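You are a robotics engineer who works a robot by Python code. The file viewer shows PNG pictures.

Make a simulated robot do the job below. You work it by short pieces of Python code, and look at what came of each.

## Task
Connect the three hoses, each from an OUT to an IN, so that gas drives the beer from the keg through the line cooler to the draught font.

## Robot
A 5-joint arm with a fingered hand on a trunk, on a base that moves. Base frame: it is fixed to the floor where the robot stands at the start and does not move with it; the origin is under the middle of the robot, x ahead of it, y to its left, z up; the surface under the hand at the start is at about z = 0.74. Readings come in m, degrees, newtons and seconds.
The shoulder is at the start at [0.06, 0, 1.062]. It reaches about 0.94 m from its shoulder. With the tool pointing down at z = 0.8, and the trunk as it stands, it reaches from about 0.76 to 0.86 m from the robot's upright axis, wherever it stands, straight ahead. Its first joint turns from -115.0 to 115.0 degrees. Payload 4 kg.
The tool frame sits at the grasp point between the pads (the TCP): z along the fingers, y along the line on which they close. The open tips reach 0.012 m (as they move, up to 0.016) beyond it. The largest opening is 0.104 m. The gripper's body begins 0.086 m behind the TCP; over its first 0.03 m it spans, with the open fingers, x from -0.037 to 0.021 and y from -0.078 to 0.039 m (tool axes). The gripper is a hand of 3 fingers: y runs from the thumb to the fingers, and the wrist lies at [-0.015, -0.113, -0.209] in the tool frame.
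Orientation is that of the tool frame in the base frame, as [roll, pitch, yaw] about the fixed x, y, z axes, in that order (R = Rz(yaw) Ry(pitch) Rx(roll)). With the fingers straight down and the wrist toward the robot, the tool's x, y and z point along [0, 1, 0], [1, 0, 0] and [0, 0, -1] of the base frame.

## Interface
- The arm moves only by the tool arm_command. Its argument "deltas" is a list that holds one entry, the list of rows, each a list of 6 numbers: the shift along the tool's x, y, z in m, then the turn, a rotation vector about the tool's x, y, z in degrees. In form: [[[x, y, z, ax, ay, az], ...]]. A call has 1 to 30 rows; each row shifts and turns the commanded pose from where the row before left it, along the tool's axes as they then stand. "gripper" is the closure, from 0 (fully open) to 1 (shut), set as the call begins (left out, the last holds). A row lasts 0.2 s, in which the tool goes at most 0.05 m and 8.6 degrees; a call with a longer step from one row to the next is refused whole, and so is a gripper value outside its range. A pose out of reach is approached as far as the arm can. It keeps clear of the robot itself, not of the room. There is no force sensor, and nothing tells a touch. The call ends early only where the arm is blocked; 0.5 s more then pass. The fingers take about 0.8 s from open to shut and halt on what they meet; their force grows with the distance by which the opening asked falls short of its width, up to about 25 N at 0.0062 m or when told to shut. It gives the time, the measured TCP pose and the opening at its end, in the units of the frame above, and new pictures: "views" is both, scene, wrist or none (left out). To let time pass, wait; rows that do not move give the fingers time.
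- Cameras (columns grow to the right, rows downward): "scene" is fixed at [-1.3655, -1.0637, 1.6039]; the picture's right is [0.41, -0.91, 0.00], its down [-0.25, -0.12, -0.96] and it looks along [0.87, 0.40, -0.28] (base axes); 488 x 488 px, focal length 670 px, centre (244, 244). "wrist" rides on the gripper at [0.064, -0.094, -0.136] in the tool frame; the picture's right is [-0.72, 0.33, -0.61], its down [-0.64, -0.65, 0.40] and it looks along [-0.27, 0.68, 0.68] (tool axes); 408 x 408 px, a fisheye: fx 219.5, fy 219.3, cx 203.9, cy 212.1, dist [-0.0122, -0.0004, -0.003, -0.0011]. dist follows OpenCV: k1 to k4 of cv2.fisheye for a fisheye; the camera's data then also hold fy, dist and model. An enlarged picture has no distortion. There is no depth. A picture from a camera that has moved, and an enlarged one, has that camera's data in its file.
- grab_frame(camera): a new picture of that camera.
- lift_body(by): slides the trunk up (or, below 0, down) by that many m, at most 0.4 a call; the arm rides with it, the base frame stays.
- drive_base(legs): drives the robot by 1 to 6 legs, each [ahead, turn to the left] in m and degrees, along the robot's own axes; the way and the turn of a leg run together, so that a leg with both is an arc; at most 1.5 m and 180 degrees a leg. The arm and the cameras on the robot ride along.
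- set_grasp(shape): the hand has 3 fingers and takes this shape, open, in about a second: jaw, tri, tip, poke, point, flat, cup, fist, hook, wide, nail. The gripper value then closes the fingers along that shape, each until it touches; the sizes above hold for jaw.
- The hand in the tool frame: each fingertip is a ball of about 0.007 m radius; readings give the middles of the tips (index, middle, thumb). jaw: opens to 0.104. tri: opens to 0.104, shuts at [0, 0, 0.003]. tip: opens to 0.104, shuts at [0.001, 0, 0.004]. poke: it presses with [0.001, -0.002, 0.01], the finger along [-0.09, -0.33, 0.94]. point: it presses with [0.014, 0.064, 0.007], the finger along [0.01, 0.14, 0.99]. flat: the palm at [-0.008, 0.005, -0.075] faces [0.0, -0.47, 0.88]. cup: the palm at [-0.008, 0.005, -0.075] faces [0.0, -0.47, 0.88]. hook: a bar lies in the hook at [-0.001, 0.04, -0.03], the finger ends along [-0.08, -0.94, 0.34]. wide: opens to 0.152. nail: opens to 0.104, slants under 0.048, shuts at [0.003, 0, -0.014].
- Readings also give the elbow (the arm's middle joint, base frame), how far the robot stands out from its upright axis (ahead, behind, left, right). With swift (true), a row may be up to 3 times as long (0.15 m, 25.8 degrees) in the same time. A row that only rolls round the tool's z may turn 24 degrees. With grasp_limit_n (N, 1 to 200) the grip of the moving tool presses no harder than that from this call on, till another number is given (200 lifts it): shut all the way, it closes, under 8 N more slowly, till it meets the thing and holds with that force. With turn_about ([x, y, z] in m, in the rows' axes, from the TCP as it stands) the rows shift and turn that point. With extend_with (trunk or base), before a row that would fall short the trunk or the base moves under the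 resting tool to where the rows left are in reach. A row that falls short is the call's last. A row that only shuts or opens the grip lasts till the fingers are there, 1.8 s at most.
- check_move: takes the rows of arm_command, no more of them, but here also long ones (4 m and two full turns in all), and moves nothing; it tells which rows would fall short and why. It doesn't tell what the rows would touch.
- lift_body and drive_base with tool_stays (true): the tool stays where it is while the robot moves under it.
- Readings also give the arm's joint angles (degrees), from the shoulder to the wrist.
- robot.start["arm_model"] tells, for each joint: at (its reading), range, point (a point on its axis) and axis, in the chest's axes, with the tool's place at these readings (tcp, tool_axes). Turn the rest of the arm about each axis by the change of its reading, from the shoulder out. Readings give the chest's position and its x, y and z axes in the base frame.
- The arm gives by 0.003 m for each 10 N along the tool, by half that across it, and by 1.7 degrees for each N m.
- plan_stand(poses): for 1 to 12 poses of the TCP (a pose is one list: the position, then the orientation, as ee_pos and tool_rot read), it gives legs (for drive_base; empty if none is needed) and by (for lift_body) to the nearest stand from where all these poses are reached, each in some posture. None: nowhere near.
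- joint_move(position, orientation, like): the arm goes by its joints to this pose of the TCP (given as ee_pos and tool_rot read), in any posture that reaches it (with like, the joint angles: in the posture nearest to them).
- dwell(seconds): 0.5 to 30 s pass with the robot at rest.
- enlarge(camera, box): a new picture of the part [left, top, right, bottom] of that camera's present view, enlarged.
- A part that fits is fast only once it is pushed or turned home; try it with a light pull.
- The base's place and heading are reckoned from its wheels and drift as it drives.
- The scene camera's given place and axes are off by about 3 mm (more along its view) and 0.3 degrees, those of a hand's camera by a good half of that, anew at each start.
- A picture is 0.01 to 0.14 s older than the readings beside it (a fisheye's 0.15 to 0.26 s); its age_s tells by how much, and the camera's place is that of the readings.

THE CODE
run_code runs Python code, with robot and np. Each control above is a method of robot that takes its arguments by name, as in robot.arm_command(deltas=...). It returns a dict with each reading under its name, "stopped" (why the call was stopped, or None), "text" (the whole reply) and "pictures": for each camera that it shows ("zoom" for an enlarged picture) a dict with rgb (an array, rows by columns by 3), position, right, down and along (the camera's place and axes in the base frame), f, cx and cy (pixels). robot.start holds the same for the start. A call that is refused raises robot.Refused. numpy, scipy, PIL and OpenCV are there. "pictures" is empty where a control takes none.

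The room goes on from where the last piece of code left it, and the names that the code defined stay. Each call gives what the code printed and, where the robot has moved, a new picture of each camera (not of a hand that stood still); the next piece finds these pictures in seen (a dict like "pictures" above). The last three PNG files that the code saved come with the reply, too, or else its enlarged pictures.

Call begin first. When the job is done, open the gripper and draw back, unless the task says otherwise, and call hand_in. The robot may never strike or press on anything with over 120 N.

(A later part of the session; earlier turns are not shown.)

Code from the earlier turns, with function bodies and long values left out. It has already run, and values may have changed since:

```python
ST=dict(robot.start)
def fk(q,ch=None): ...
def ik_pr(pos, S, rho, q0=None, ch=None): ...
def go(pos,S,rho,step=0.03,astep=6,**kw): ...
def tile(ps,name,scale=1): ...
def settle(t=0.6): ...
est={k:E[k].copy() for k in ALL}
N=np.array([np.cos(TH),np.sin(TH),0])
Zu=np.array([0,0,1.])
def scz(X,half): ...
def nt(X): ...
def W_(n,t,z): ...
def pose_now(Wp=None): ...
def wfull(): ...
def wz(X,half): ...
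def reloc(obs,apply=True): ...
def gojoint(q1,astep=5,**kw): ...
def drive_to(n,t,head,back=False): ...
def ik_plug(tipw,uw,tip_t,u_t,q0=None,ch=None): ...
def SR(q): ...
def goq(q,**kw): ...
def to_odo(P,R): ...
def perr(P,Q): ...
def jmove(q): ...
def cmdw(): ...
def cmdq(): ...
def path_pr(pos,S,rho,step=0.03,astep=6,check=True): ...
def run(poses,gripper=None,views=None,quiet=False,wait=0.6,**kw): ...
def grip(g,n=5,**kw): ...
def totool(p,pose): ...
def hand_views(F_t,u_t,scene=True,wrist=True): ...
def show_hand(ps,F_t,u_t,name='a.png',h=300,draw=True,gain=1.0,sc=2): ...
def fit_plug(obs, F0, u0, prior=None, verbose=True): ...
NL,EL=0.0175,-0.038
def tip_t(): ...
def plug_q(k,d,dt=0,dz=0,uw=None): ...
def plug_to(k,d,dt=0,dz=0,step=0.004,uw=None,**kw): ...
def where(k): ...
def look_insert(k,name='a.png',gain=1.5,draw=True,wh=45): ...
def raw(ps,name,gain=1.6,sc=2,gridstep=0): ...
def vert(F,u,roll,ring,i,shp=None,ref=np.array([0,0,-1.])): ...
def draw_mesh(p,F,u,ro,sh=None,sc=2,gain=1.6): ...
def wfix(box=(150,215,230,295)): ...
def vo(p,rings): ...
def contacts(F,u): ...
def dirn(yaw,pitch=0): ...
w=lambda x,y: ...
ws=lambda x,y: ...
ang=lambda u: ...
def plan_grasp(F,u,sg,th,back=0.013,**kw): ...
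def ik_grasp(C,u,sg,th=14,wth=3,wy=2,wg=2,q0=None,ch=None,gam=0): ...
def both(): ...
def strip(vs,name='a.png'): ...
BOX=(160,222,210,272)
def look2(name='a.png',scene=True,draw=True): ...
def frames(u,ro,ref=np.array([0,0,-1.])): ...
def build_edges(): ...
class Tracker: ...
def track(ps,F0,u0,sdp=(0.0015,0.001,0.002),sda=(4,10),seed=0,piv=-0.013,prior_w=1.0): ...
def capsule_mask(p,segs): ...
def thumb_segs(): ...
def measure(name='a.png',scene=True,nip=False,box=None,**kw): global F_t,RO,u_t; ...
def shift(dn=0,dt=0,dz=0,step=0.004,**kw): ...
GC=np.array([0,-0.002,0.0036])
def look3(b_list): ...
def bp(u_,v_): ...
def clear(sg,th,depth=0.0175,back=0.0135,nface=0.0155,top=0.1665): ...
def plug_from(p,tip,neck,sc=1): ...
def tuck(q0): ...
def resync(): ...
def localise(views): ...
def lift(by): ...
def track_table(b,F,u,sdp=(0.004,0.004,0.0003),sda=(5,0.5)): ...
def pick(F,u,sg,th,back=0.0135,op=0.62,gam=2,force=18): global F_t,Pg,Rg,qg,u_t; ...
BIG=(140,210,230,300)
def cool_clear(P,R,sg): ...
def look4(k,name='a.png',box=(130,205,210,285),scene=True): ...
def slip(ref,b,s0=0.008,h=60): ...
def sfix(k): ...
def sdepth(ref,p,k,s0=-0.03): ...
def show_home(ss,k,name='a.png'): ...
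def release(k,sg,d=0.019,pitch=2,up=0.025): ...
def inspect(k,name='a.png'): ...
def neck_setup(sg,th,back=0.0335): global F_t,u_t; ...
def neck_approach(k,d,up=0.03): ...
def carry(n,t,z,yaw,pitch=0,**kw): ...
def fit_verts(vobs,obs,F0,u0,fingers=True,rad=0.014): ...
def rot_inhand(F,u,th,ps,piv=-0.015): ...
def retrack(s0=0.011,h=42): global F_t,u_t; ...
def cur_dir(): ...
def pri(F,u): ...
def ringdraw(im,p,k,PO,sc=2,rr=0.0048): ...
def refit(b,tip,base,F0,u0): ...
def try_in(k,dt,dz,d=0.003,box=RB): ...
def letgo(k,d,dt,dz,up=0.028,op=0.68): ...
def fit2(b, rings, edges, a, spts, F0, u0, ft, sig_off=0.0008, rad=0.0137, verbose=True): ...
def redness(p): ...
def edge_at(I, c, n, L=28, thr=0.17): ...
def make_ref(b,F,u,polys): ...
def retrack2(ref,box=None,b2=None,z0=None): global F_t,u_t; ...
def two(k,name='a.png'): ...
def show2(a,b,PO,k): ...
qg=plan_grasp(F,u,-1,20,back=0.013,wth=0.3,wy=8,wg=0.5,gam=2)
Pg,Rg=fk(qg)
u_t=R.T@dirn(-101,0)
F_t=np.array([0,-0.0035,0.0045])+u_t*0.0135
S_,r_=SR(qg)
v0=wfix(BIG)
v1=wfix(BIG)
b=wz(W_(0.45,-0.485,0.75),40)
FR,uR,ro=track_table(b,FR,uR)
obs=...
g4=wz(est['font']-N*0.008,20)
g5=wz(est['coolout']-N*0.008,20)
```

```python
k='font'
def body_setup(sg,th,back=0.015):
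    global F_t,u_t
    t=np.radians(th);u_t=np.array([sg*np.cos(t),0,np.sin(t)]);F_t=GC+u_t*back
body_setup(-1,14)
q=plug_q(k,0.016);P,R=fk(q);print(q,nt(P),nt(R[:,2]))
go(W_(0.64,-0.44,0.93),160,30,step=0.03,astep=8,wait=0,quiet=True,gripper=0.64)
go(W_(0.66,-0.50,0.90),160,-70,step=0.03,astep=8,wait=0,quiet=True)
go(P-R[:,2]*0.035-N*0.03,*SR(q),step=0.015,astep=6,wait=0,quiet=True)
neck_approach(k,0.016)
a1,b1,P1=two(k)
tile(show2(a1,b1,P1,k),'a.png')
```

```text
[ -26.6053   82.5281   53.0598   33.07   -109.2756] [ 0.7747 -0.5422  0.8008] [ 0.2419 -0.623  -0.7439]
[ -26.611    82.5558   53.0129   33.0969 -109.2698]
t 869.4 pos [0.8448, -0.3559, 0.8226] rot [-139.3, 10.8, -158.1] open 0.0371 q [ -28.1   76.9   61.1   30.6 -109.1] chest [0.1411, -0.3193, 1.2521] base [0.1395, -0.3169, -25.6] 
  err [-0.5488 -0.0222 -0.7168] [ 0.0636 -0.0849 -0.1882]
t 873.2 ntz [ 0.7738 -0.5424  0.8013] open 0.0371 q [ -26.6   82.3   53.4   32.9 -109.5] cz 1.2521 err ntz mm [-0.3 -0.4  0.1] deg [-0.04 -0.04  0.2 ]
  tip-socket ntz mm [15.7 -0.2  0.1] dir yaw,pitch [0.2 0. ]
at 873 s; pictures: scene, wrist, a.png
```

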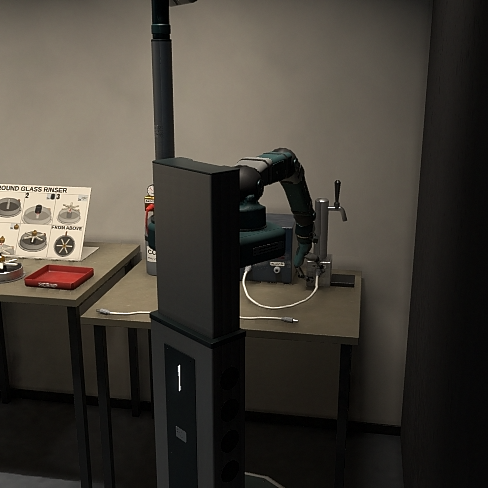

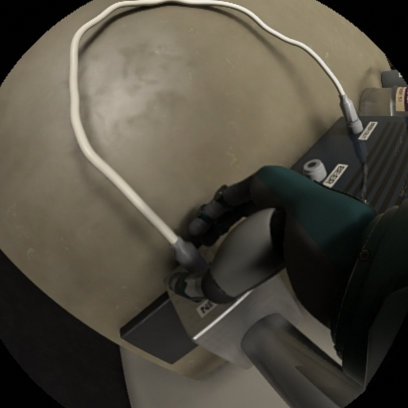

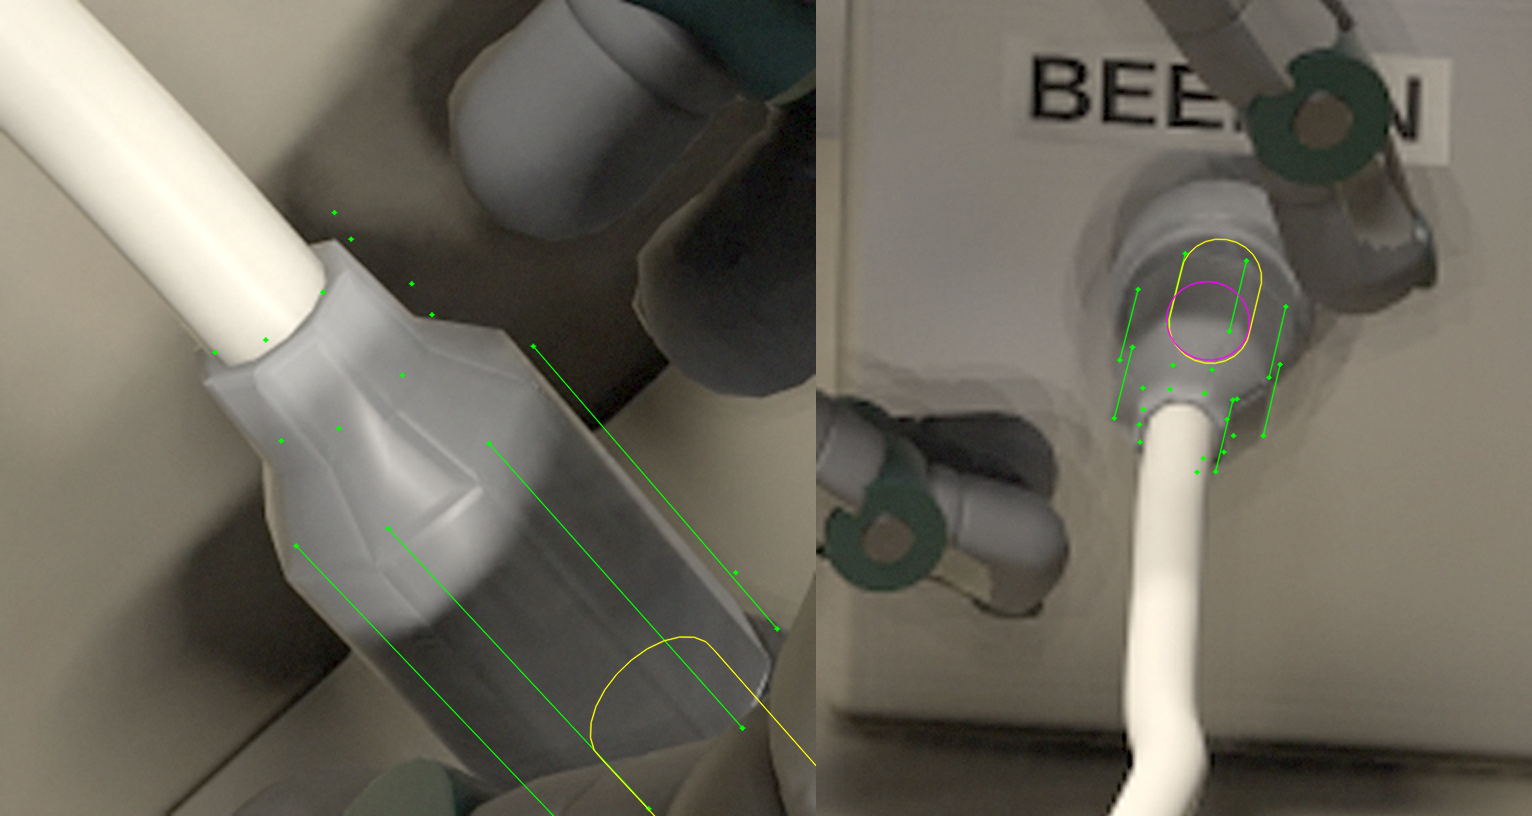

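```python
plug_to(k,0.016,dt=-0.0005,dz=0.0008,step=0.002,wait=0,quiet=True)
grip(1.0,n=6,grasp_limit_n=8);grip(1.0,n=3,grasp_limit_n=18)
a1,b1,P1=two(k)
plug_to(k,0.022,dt=-0.0005,dz=0.0008,step=0.002)
a2,b2,P2=two(k)
plug_to(k,0.026,dt=-0.0005,dz=0.0008,step=0.002)
a3,b3,P3=two(k)
tile([show2(a_,b_,P_,k)[1][100:600,150:600] for a_,b_,P_ in ((a1,b1,P1),(a2,b2,P2),(a3,b3,P3))],'a.png');raw([b1,b2,b3],'b.png',sc=1.3);print(ST['fingertips'])
```

```text
tip-socket ntz mm [15.5 -0.2  0.7] dir yaw,pitch [0.2 0. ]
open 0.0102 [[0.0094, 0.012, 0.0053], [-0.0094, 0.0102, 0.004], [-0.0001, -0.017, 0.0032]] 
open 0.0102 [[0.0083, 0.0111, 0.004], [-0.0088, 0.0115, 0.0026], [-0.0003, -0.0163, 0.0031]] 
t 879.1 ntz [ 0.7778 -0.5431  0.8023] open 0.01 q [ -26.6   83.3   51.3   34.6 -109.5] cz 1.2516 err ntz mm [-3.8 -0.2 -0.6] deg [0.02 0.46 0.16]
  tip-socket ntz mm [18.2 -0.6 -0. ] dir yaw,pitch [ 0.2 -0.5]
t 880.5 ntz [ 0.7785 -0.542   0.8017] open 0.0108 q [ -26.7   84.    49.8   35.4 -109.3] cz 1.2528 err ntz mm [-6.   0.4 -0.1] deg [0.14 0.43 0.12]
  tip-socket ntz mm [20.   0.   0.4] dir yaw,pitch [ 0.1 -0.4]
[[0.0098, 0.0109, 0.0056], [-0.0088, 0.0115, 0.0026], [0.0019, -0.0154, 0.0026]]
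at 880 s; pictures: scene, wrist, a.png, b.png
```

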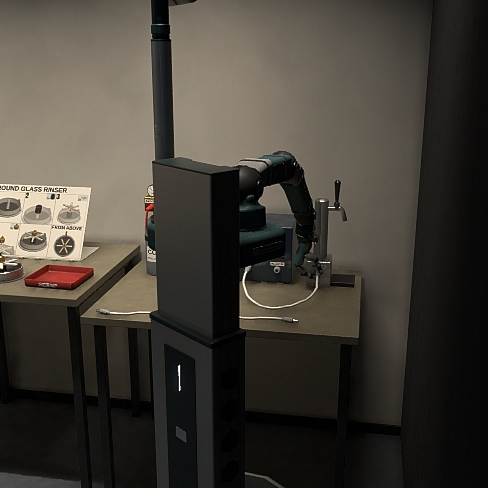

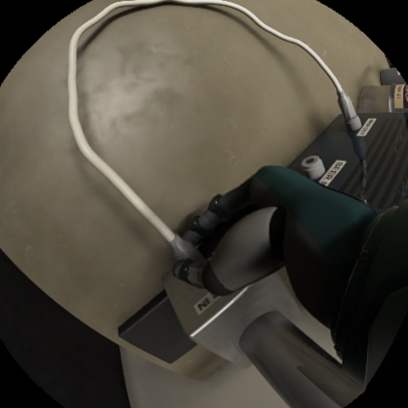

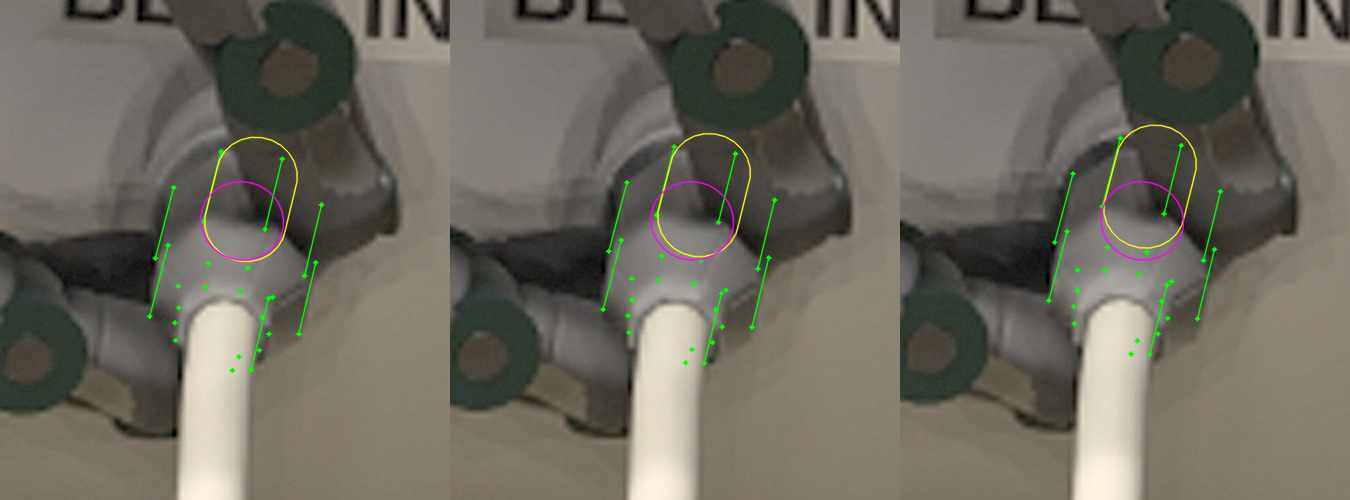

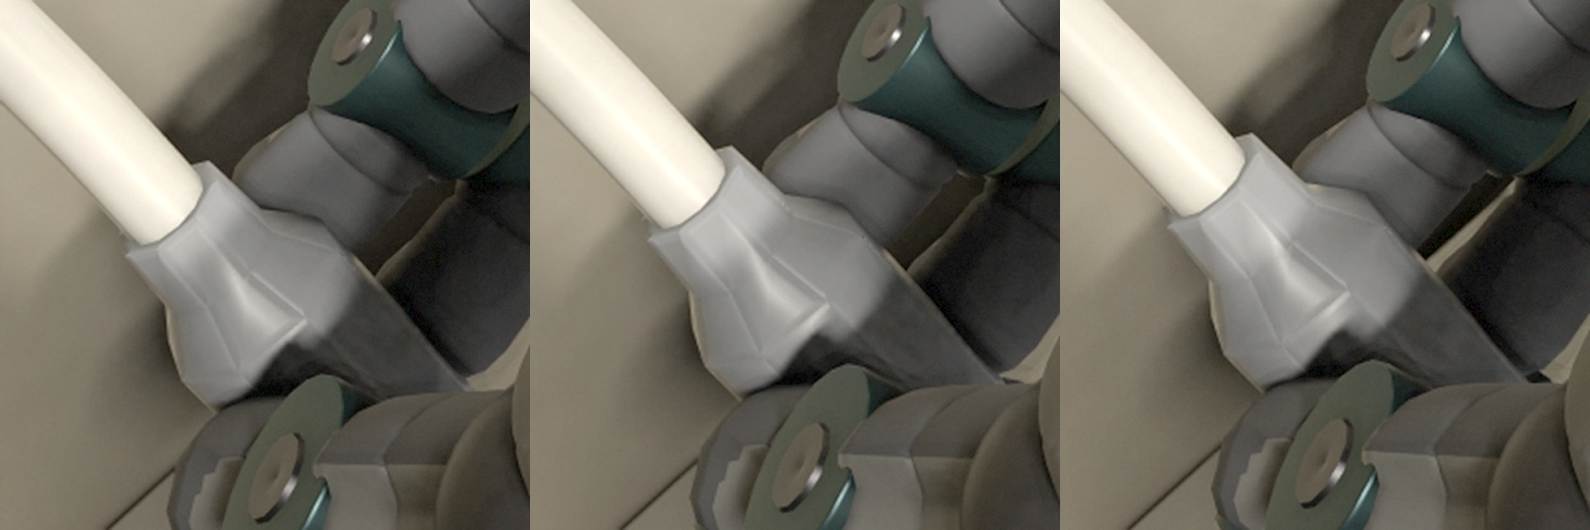

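```python
L=[]
for dt_,dz_ in ((0.001,0.0008),(-0.0005,-0.0008),(-0.002,0.0008),(-0.0005,0.0024),(-0.0005,0.0008)):
    plug_to(k,0.027,dt=dt_,dz=dz_,step=0.002,wait=0,quiet=True)
settle();L.append(two(k));where(k)
plug_to(k,0.018,dt=-0.0005,dz=0.0008,step=0.003);L.append(two(k))
plug_to(k,0.011,dt=-0.0005,dz=0.0008,step=0.002);L.append(two(k))
tile([show2(a_,b_,P_,k)[1][100:600,150:600] for a_,b_,P_ in L],'a.png');raw([x[1] for x in L],'b.png',sc=1.3);print(ST['fingertips'])
```

```text
tip-socket ntz mm [20.4 -0.   0.6] dir yaw,pitch [-0.  -0.4]
  tip-socket ntz mm [21.6  0.   0.6] dir yaw,pitch [ 0.1 -0.3]
  tip-socket ntz mm [21.4 -0.5 -0. ] dir yaw,pitch [ 0.2 -0.4]
  tip-socket ntz mm [21.4 -0.3 -0.2] dir yaw,pitch [ 0.1 -0.4]
  tip-socket ntz mm [21.2 -0.3 -0.6] dir yaw,pitch [ 0.1 -0.4]
  tip-socket ntz mm [21.6 -0.2 -0.2] dir yaw,pitch [ 0.1 -0.3]
t 885.9 ntz [ 0.778  -0.5429  0.8024] open 0.0099 q [ -26.6   82.6   52.6   33.1 -109.4] cz 1.251 err ntz mm [ 0.9 -0.  -0.2] deg [-0.09 -0.26  0.12]
  tip-socket ntz mm [18.9 -0.5  0.7] dir yaw,pitch [0.1 0.3]
t 887.7 ntz [ 0.7747 -0.5432  0.802 ] open 0.0095 q [ -26.5   81.4   55.    31.7 -109.6] cz 1.2509 err ntz mm [ 4.6 -0.4  0.2] deg [-0.12 -0.43  0.25]
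  tip-socket ntz mm [15.6 -0.8  1.3] dir yaw,pitch [0.2 0.4]
[[0.0081, 0.0111, 0.0038], [-0.0096, 0.0123, 0.004], [-0.0025, -0.0163, 0.0033]]
at 888 s; pictures: scene, wrist, a.png, b.png
```

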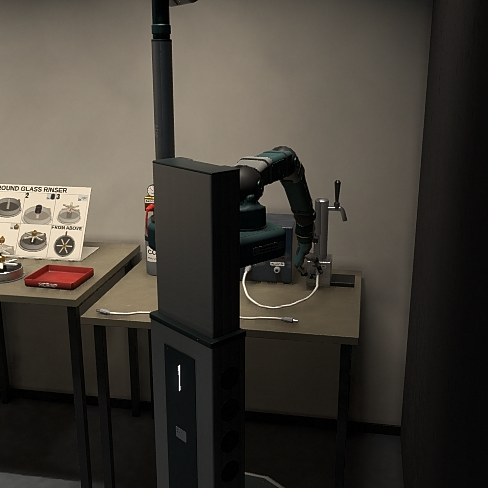

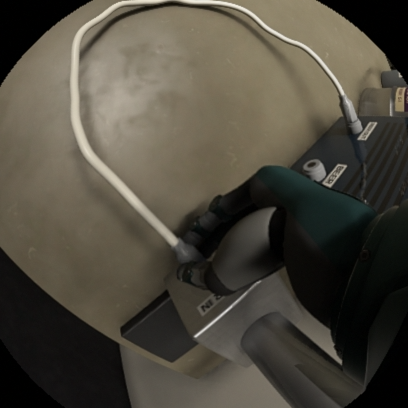

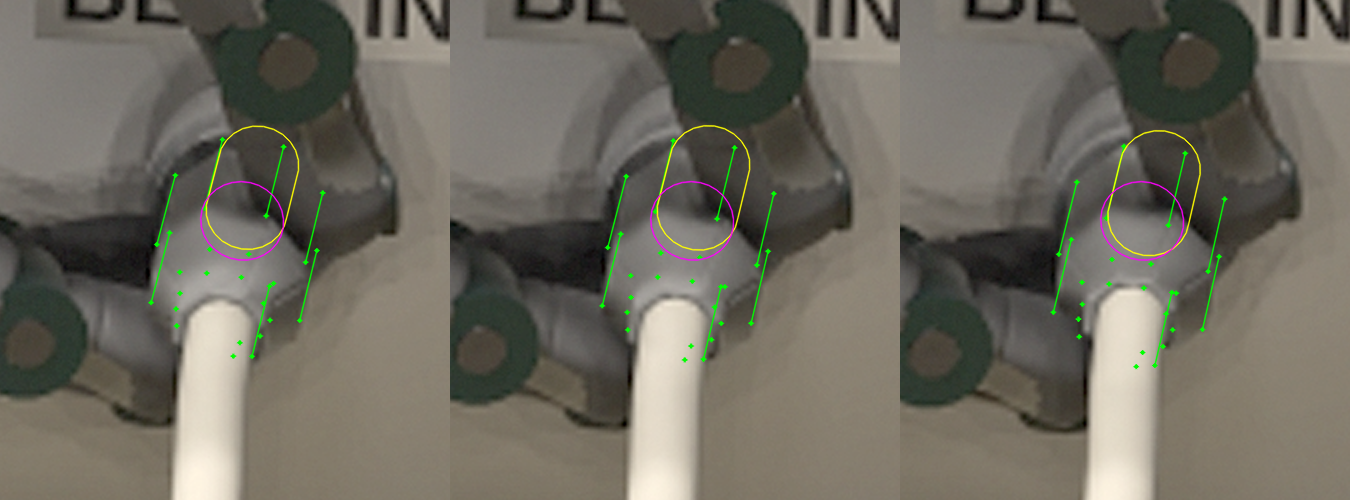

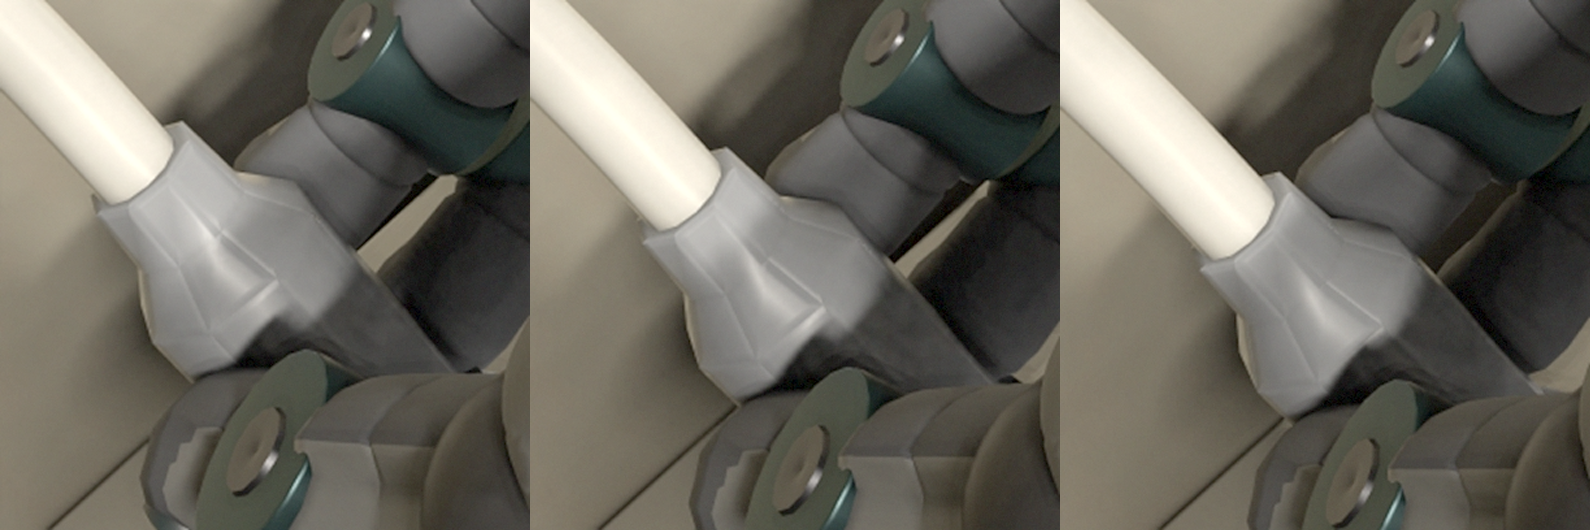

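```python
plug_to(k,0.025,dt=-0.0005,dz=0.0008,step=0.003)
letgo(k,0.0185,-0.0005,0.0008,op=0.66)
go(W_(0.65,-0.48,0.90),163,-60,step=0.03,astep=8,wait=0,quiet=True)
go(W_(0.66,-0.46,0.90),165,70,step=0.03,astep=8,wait=0,quiet=True)
go(W_(0.71,-0.475,0.875),174,88,step=0.02,astep=6)
g6=wz(est['font']-N*0.008,20)
raw([g4,g6],'a.png',sc=2)
```

```text
t 889.5 ntz [ 0.7785 -0.5427  0.8014] open 0.0095 q [ -26.7   83.8   50.3   35.1 -109.4] cz 1.2529 err ntz mm [-5.9  1.1 -0.7] deg [0.09 0.47 0.19]
  tip-socket ntz mm [19.1  0.7 -0.1] dir yaw,pitch [ 0.2 -0.5]
  tip-socket ntz mm [18.4  0.2  0.8] dir yaw,pitch [0.3 0. ]
open 0.0362 [[0.0092, 0.0252, 0.0036], [-0.008, 0.0245, 0.0035], [-0.0007, -0.0258, 0.0035]] 
t 896.4 ntz [ 0.7223 -0.5265  0.8322] open 0.0362 q [ -27.2   69.3   76.8   22.3 -109.5] cz 1.2519 err ntz mm [-0.7 -1.2 -0.6] deg [-0.08 -0.21  0.16]
t 904.4 ntz [ 0.7119 -0.4742  0.8746] open 0.0362 q [-24.7  61.7  84.2  28.2  88.1] cz 1.2519 err ntz mm [ 1.9  0.1 -0.5] deg [ 0.06  0.16 -0.08]
at 904 s; pictures: scene, wrist, a.png
```

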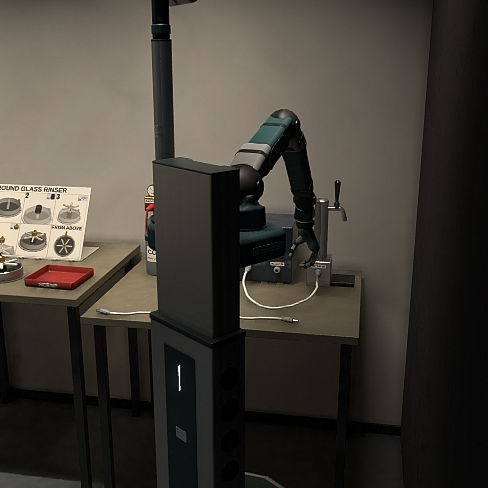

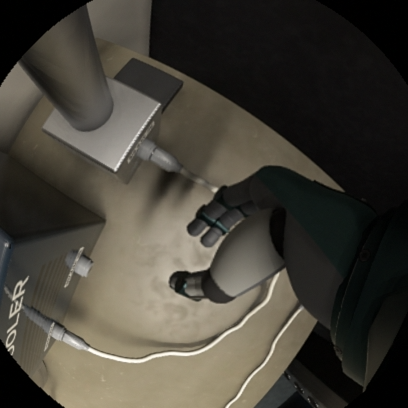

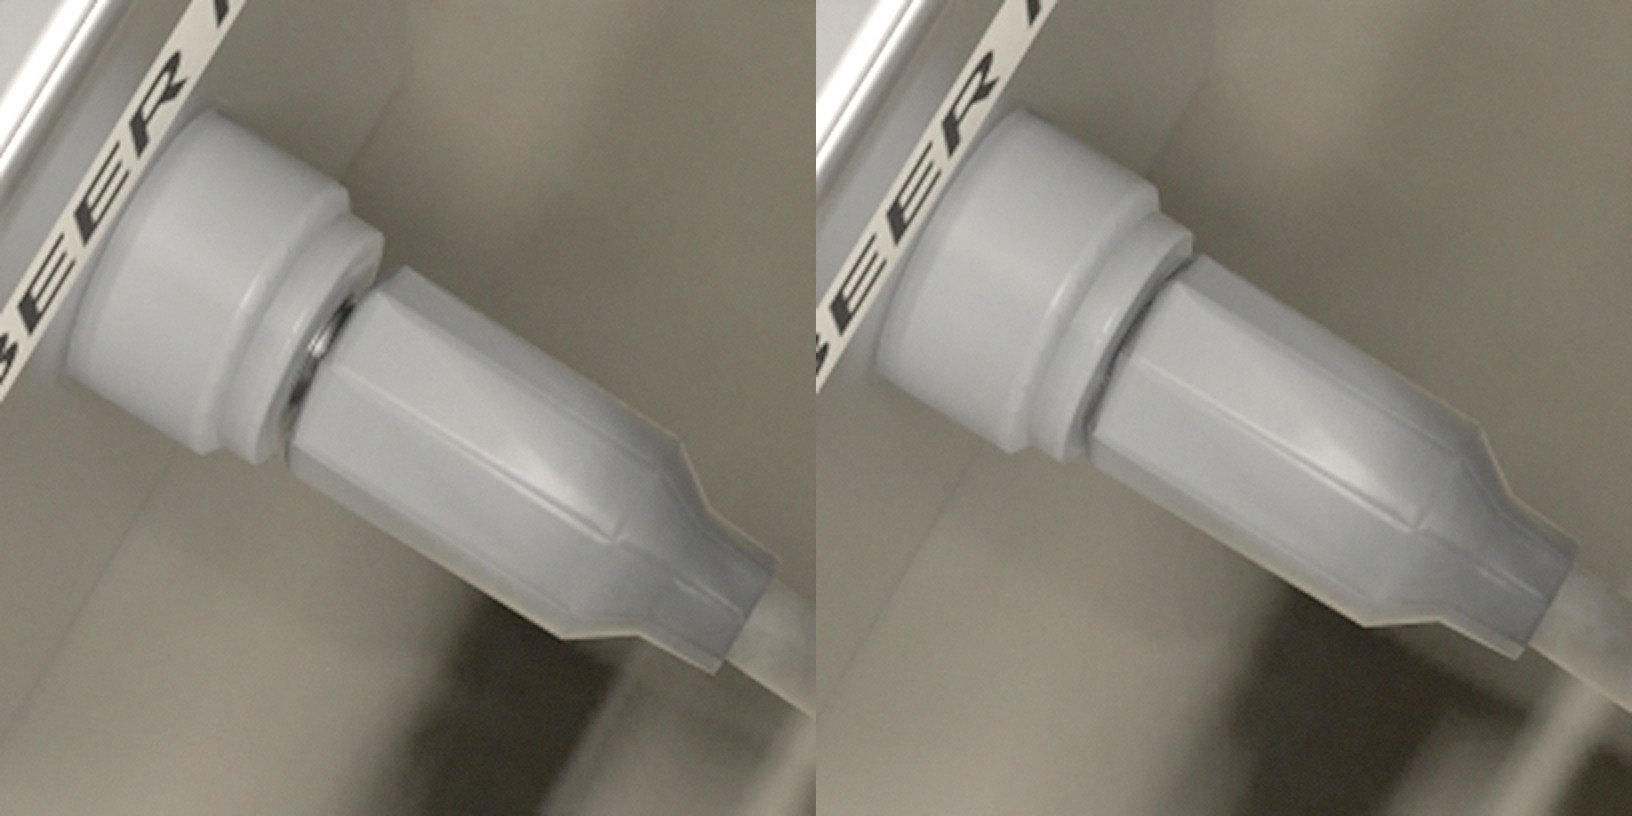

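```python
go(W_(0.748,-0.475,0.875),174,88,step=0.01,astep=6)
g6=wz(est['font'],12);print(nt(g6['position']))
go(W_(0.748,-0.30,0.875),174,101,step=0.02,astep=6)
g7=wz(est['coolout'],12);print(nt(g7['position']))
raw([g6,g7],'a.png',sc=2)
go(W_(0.68,-0.35,0.89),170,80,step=0.02,astep=6)
```

```text
t 906.2 ntz [ 0.7486 -0.4771  0.8746] open 0.0362 q [-25.3  66.3  73.7  34.1  88.1] cz 1.2519 err ntz mm [ 0.1 -1.9 -1.3] deg [ 0.05  0.09 -0.25]
[ 0.7933 -0.4909  1.0482]
t 909.0 ntz [ 0.7468 -0.2999  0.8735] open 0.0362 q [-42.1  64.9  76.9  32.2 101.2] cz 1.2519 err ntz mm [-1.8  0.4 -0.9] deg [-0.03  0.14 -0.15]
[ 0.7923 -0.3145  1.0483]
t 911.2 ntz [ 0.6788 -0.3493  0.8903] open 0.0362 q [-36.8  54.7  97.6  17.8  80.1] cz 1.2519 err ntz mm [-0.8  0.5  0.3] deg [ 0.01  0.1  -0.04]
at 911 s; pictures: scene, wrist, a.png
```

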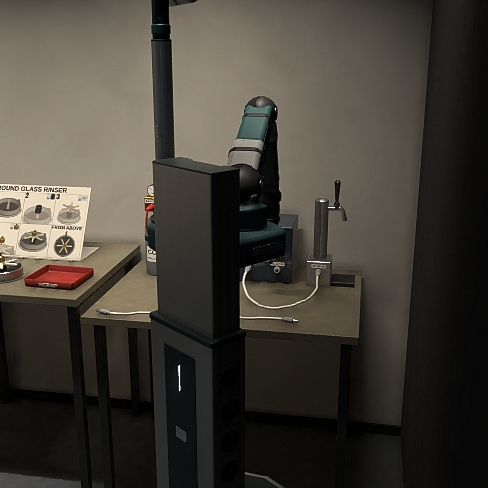

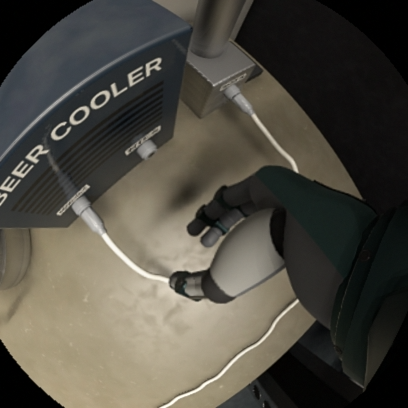

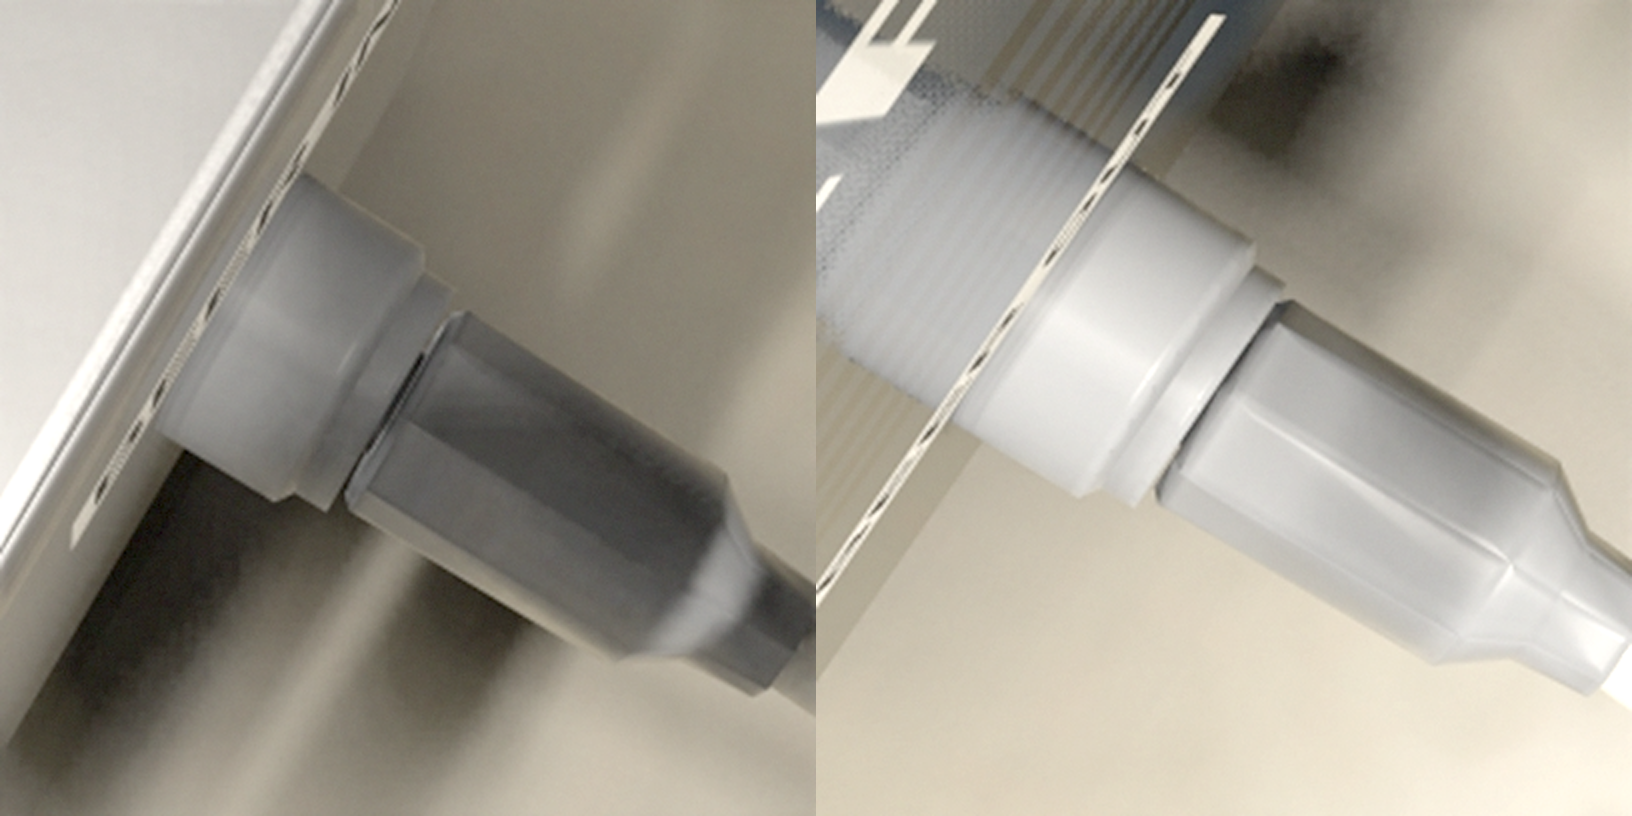

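```python
qg=plan_grasp(FR,uR,-1,11,back=0.0145,wth=0.3,wy=8,wg=0.5,gam=2);Pg,Rg=fk(qg)
qh=ik_pr(Pg+[0,0,0.06],*SR(qg))[0];print(qh)
go(W_(0.52,-0.45,0.88),150,10,step=0.03,astep=8,wait=0,quiet=True)
goq(qh,gripper=0.4)
b=wz(FR-uR*0.01,40)
F,u,ro=track_table(b,FR,uR);tile([draw_mesh(b,F,u,ro)],'a.png')
for th in (14,12,10,8,6,4):
    t_=np.radians(th);ut=np.array([-np.cos(t_),0,np.sin(t_)]);Ft=GC+ut*0.0145;o=[]
    for d in (0.003,0.012,0.020):
        q,e=ik_plug(est['coolin']+N*d,N,Ft+NL*ut,ut);o.append(float(cool_clear(*fk(q),-1)))
    print(th,np.round(q,1),round(e,3),o)
```

```text
[-19.4418  77.4976 129.8037 -67.667  -17.3907] {'yawmis': -5.2, 'gamma': 2.0, 'theta': 11.0, 'ok': 1.0, 'e': 0.0} TCP [ 0.4521 -0.4816  0.7527] ball z [0.7473, 0.7508, 0.7492]
[-19.4399  66.3393 138.6388 -65.3438 -17.3907]
t 916.9 ntz [ 0.4519 -0.4824  0.8109] open 0.0608 q [-19.4  66.6 138.4 -65.2 -17.5] cz 1.2519 err ntz mm [-0.3 -0.3 -2. ] deg [-0.02  0.19  0.05]
track score 88.4 F [ 0.5498 -0.3755  0.7493] u [ 0.0874 -0.9962  0.004 ] roll 2.3 tip [ 0.5514 -0.393   0.7494]
[ 0.4461 -0.4943  0.7493] -98.6
14 [-40.1  81.   56.1  31.8 -95.5] 0.0 [28.7, 19.7, 11.7]
12 [-40.1  82.2  53.1  35.2 -94.3] 0.0 [24.7, 15.7, 7.7]
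10 [-40.   83.6  49.8  38.6 -93.1] 0.0 [20.8, 11.8, 3.8]
8 [-40.   85.3  46.1  42.3 -92. ] 0.0 [15.6, 6.9, -0.6]
6 [-40.   87.2  41.9  46.1 -90.8] 0.0 [10.4, 1.7, -4.8]
4 [-40.   89.5  37.   50.3 -89.6] 0.0 [5.2, -2.5, -9.4]
at 917 s; pictures: scene, wrist, a.png
```

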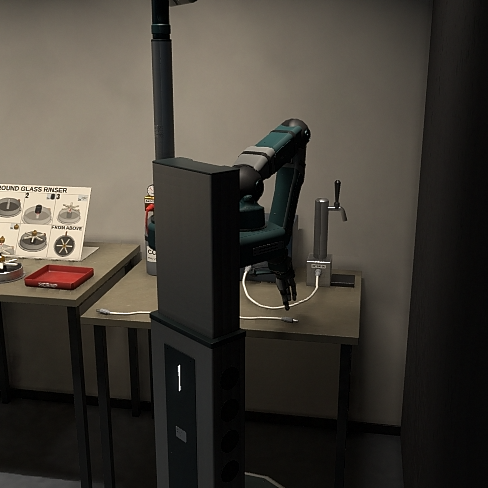

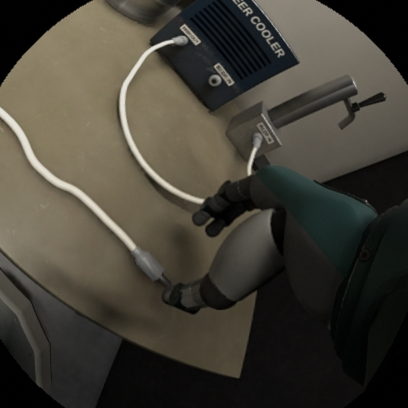

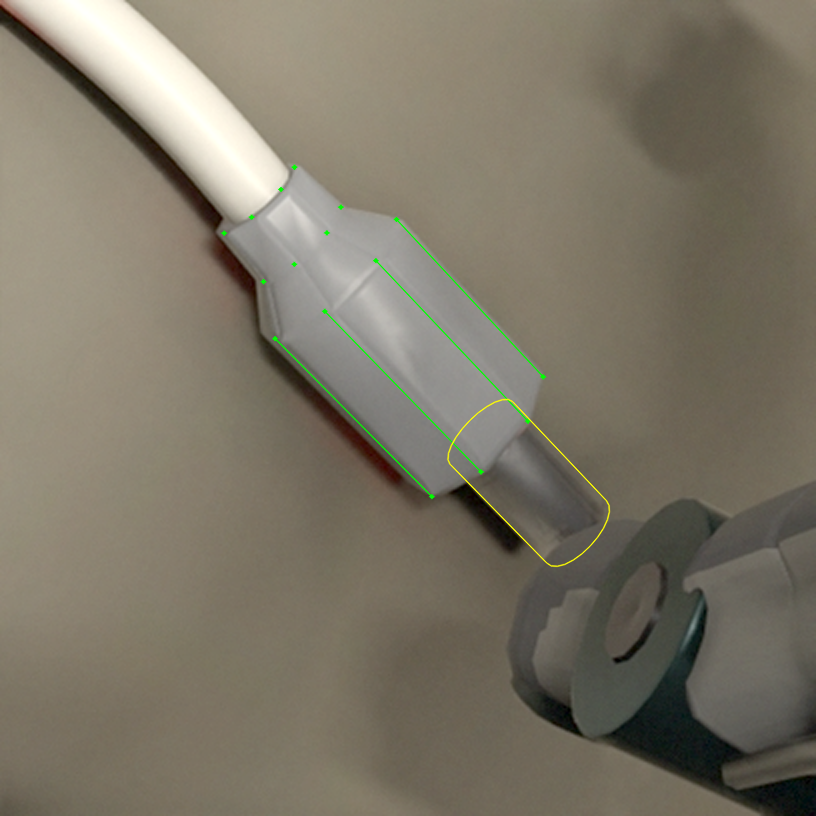

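```python
v=pick(F,u,-1,11,back=0.0145,op=0.64)
PO=pose_now();P,R=PO
b=wfix(BOX);a=totool(scz(P+R@(F_t-0.008*u_t),10),PO)
raw([b,a],'b.png',sc=2)
```

```text
[-19.6922  77.6591 130.0686 -68.0811 -17.2297] {'yawmis': -4.8, 'gamma': 2.0, 'theta': 10.9, 'ok': 1.0, 'e': 0.0} TCP [ 0.4502 -0.4794  0.7527] ball z [0.7473, 0.7508, 0.7492]
t 918.4 pos [0.5242, -0.3761, 0.7799] rot [178.1, 11.0, 97.4] open 0.0375 q [-19.7  72.6 134.4 -67.2 -17.3] chest [0.1415, -0.3191, 1.2519] base [0.1395, -0.3169, -25.6] 
  err [-0.9008 -0.2385 -0.5427] [-0.0206  0.1579  0.0504]
t 920.5 ntz [ 0.4493 -0.4801  0.7584] open 0.0363 q [-19.6  76.6 131.2 -68.  -17.4] cz 1.2519 err ntz mm [-1.3 -0.1  1.2] deg [-0.03  0.14 -0.02]
t 921.7 ntz [ 0.4494 -0.4791  0.7531] open 0.0379 q [-19.7  77.4 130.3 -67.9 -17.3] cz 1.2519 err ntz mm [-1.4 -0.1  1.1] deg [-0.03  0.19 -0.02]
open 0.0147 [[0.008, 0.0117, 0.0037], [-0.0088, 0.0106, 0.0026], [-0.0001, -0.0177, 0.0031]] 
open 0.0105 [[0.0097, 0.0102, 0.0042], [-0.0088, 0.0107, 0.004], [-0.001, -0.0169, 0.003]] 
t 927.7 ntz [ 0.4495 -0.4806  0.7721] open 0.0099 q [-19.5  74.1 133.2 -67.5 -17.4] cz 1.2519 err ntz mm [-0.9 -1.1 -0.8] deg [-0.08  0.19 -0.01]
[[0.0097, 0.0102, 0.0042], [-0.0088, 0.0107, 0.004], [-0.001, -0.0169, 0.003]]
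at 928 s; pictures: scene, wrist, a.png, b.png
```

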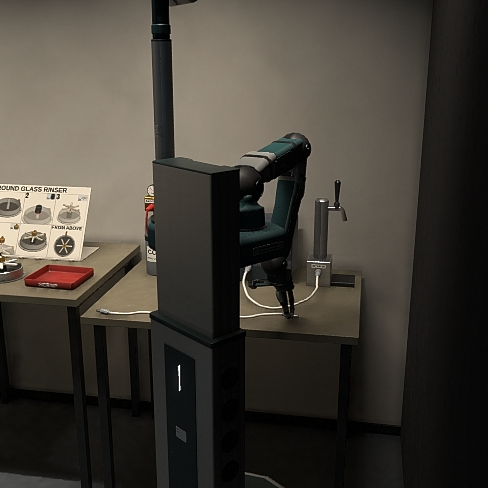

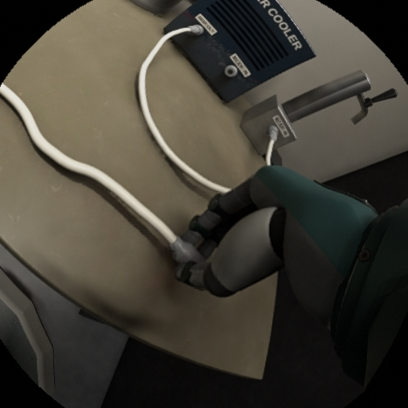

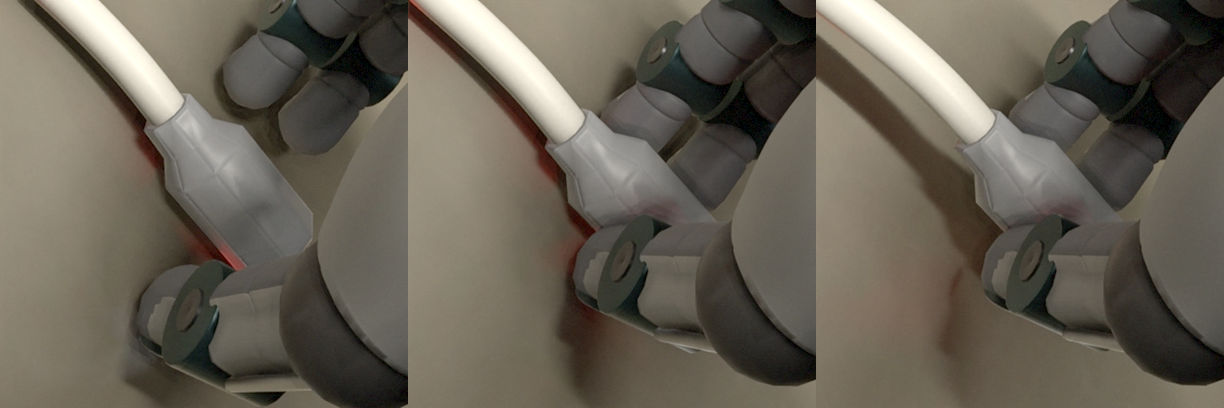

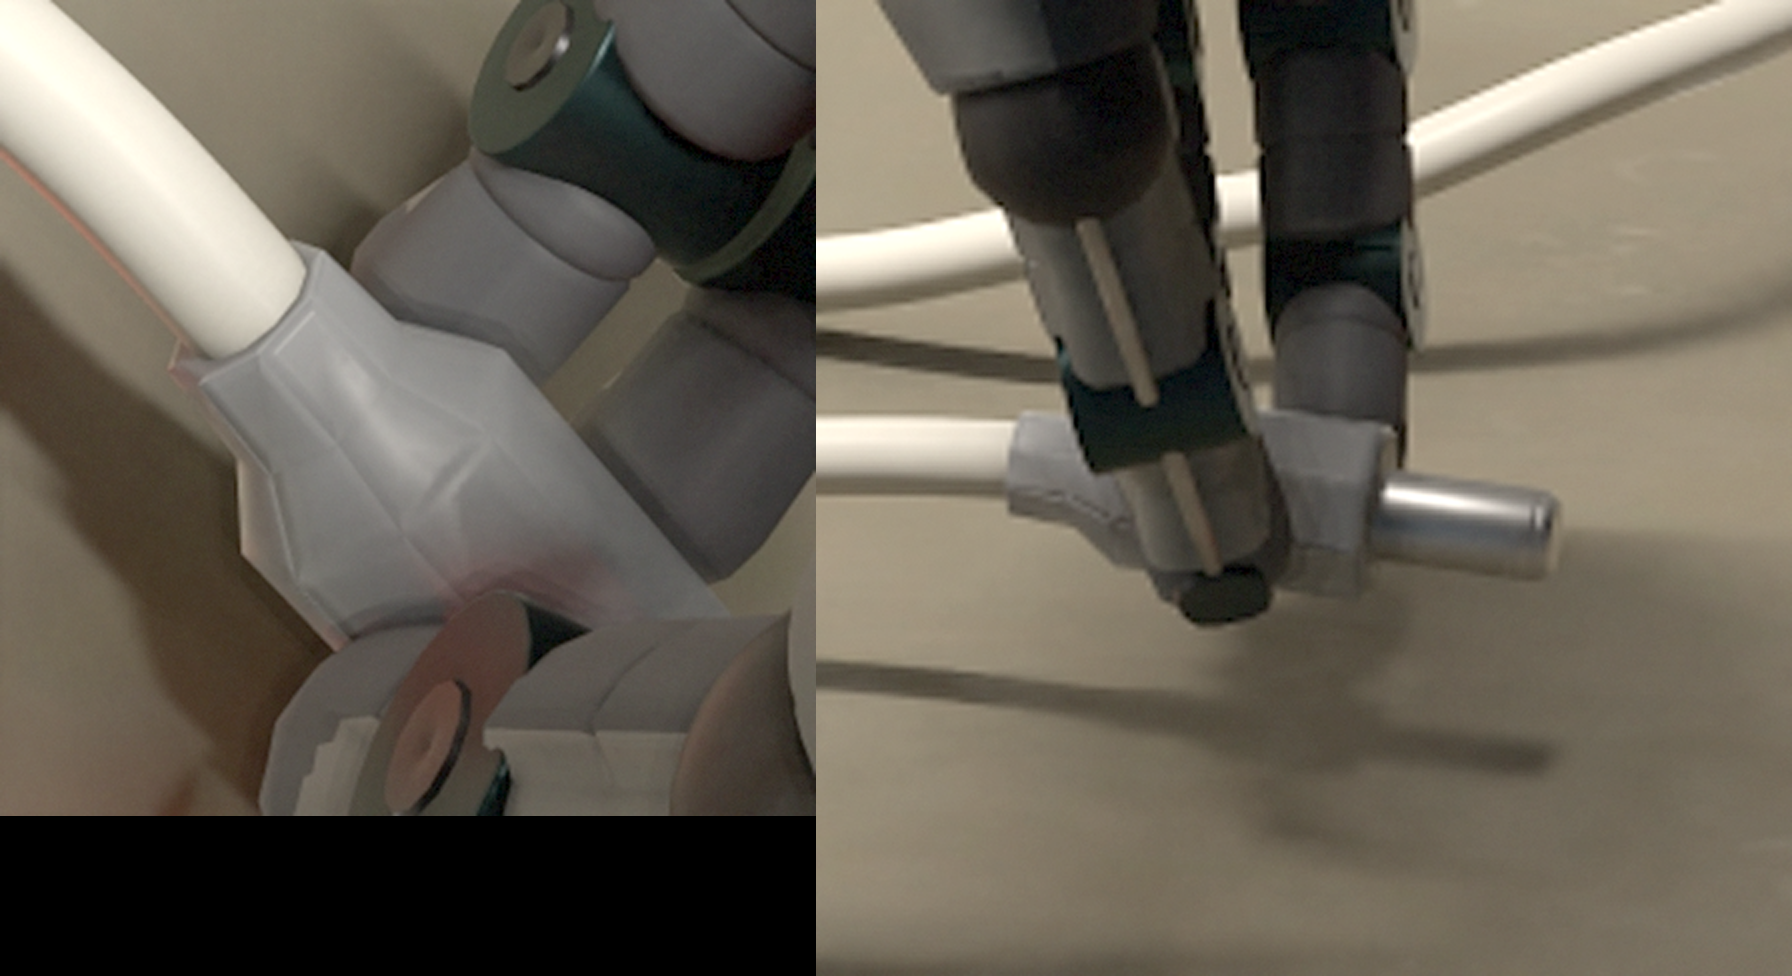

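```python
ft=np.array(ST['fingertips'])
F_t,u_t,RO=fit2(b,[[(170,373),(205,383),(262,347),(306,301),(322,250)],[(238,458),(270,474),(330,428),None,(398,322)],[(242,553),(295,580),(400,527),(487,435),(503,350)]],[(0,(335,650)),(4,(728,613))],a,[((737,536),NL,.0003),((562,517),0,.0003),((201,463),EL,.0003)],F_t,u_t,ft)
contacts(F_t,u_t)
tile([draw_mesh(b,F_t,u_t,RO),draw_mesh(a,F_t,u_t,RO)],'b.png')
k='coolin'
go(W_(0.47,-0.48,0.83),146,-22,step=0.015,wait=0,quiet=True)
go(W_(0.60,-0.45,0.85),156,-55,step=0.02,astep=6,wait=0,quiet=True)
goq(plug_q(k,-0.045,dz=0.015),step=0.02,astep=6,wait=0,quiet=True)
plug_to(k,-0.015,dt=-0.001,dz=0.001,step=0.008)
a1,b1,P1=two(k);tile(show2(a1,b1,P1,k),'a.png');print(ST['fingertips'],cool_clear(*P1,-1))
```

```text
cost 11.9 F [-0.0145 -0.0044  0.0083] u [-0.9742 -0.0203  0.2247] th,psi [13.  -1.2] roll 1.6 tip [-0.0316 -0.0047  0.0122] off [ 0.6 -0.  -0.3] sd [0.2 0.4 0.5 0.5 0.7]
index s -24.8 radial 14.1 [ 0.1 14.1  1.5]
middle s -6.9 radial 15.2 [-0.9 14.9 -2.7]
thumb s -14.1 radial 13.0 [ -0.2 -12.8  -2.1]
t 937.0 ntz [ 0.7443 -0.3864  0.8024] open 0.0094 q [-40.3  76.   67.1  27.2 -95.8] cz 1.2519 err ntz mm [ 0.9 -0.4  0.4] deg [-0.05 -0.06  0.18]
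  tip-socket ntz mm [-14.1  -1.3   1.4] dir yaw,pitch [0.2 0.1]
[[0.0079, 0.0103, 0.0041], [-0.0079, 0.0097, 0.005], [-0.0013, -0.0157, 0.0023]] 43.6
at 937 s; pictures: scene, wrist, b.png, a.png
```

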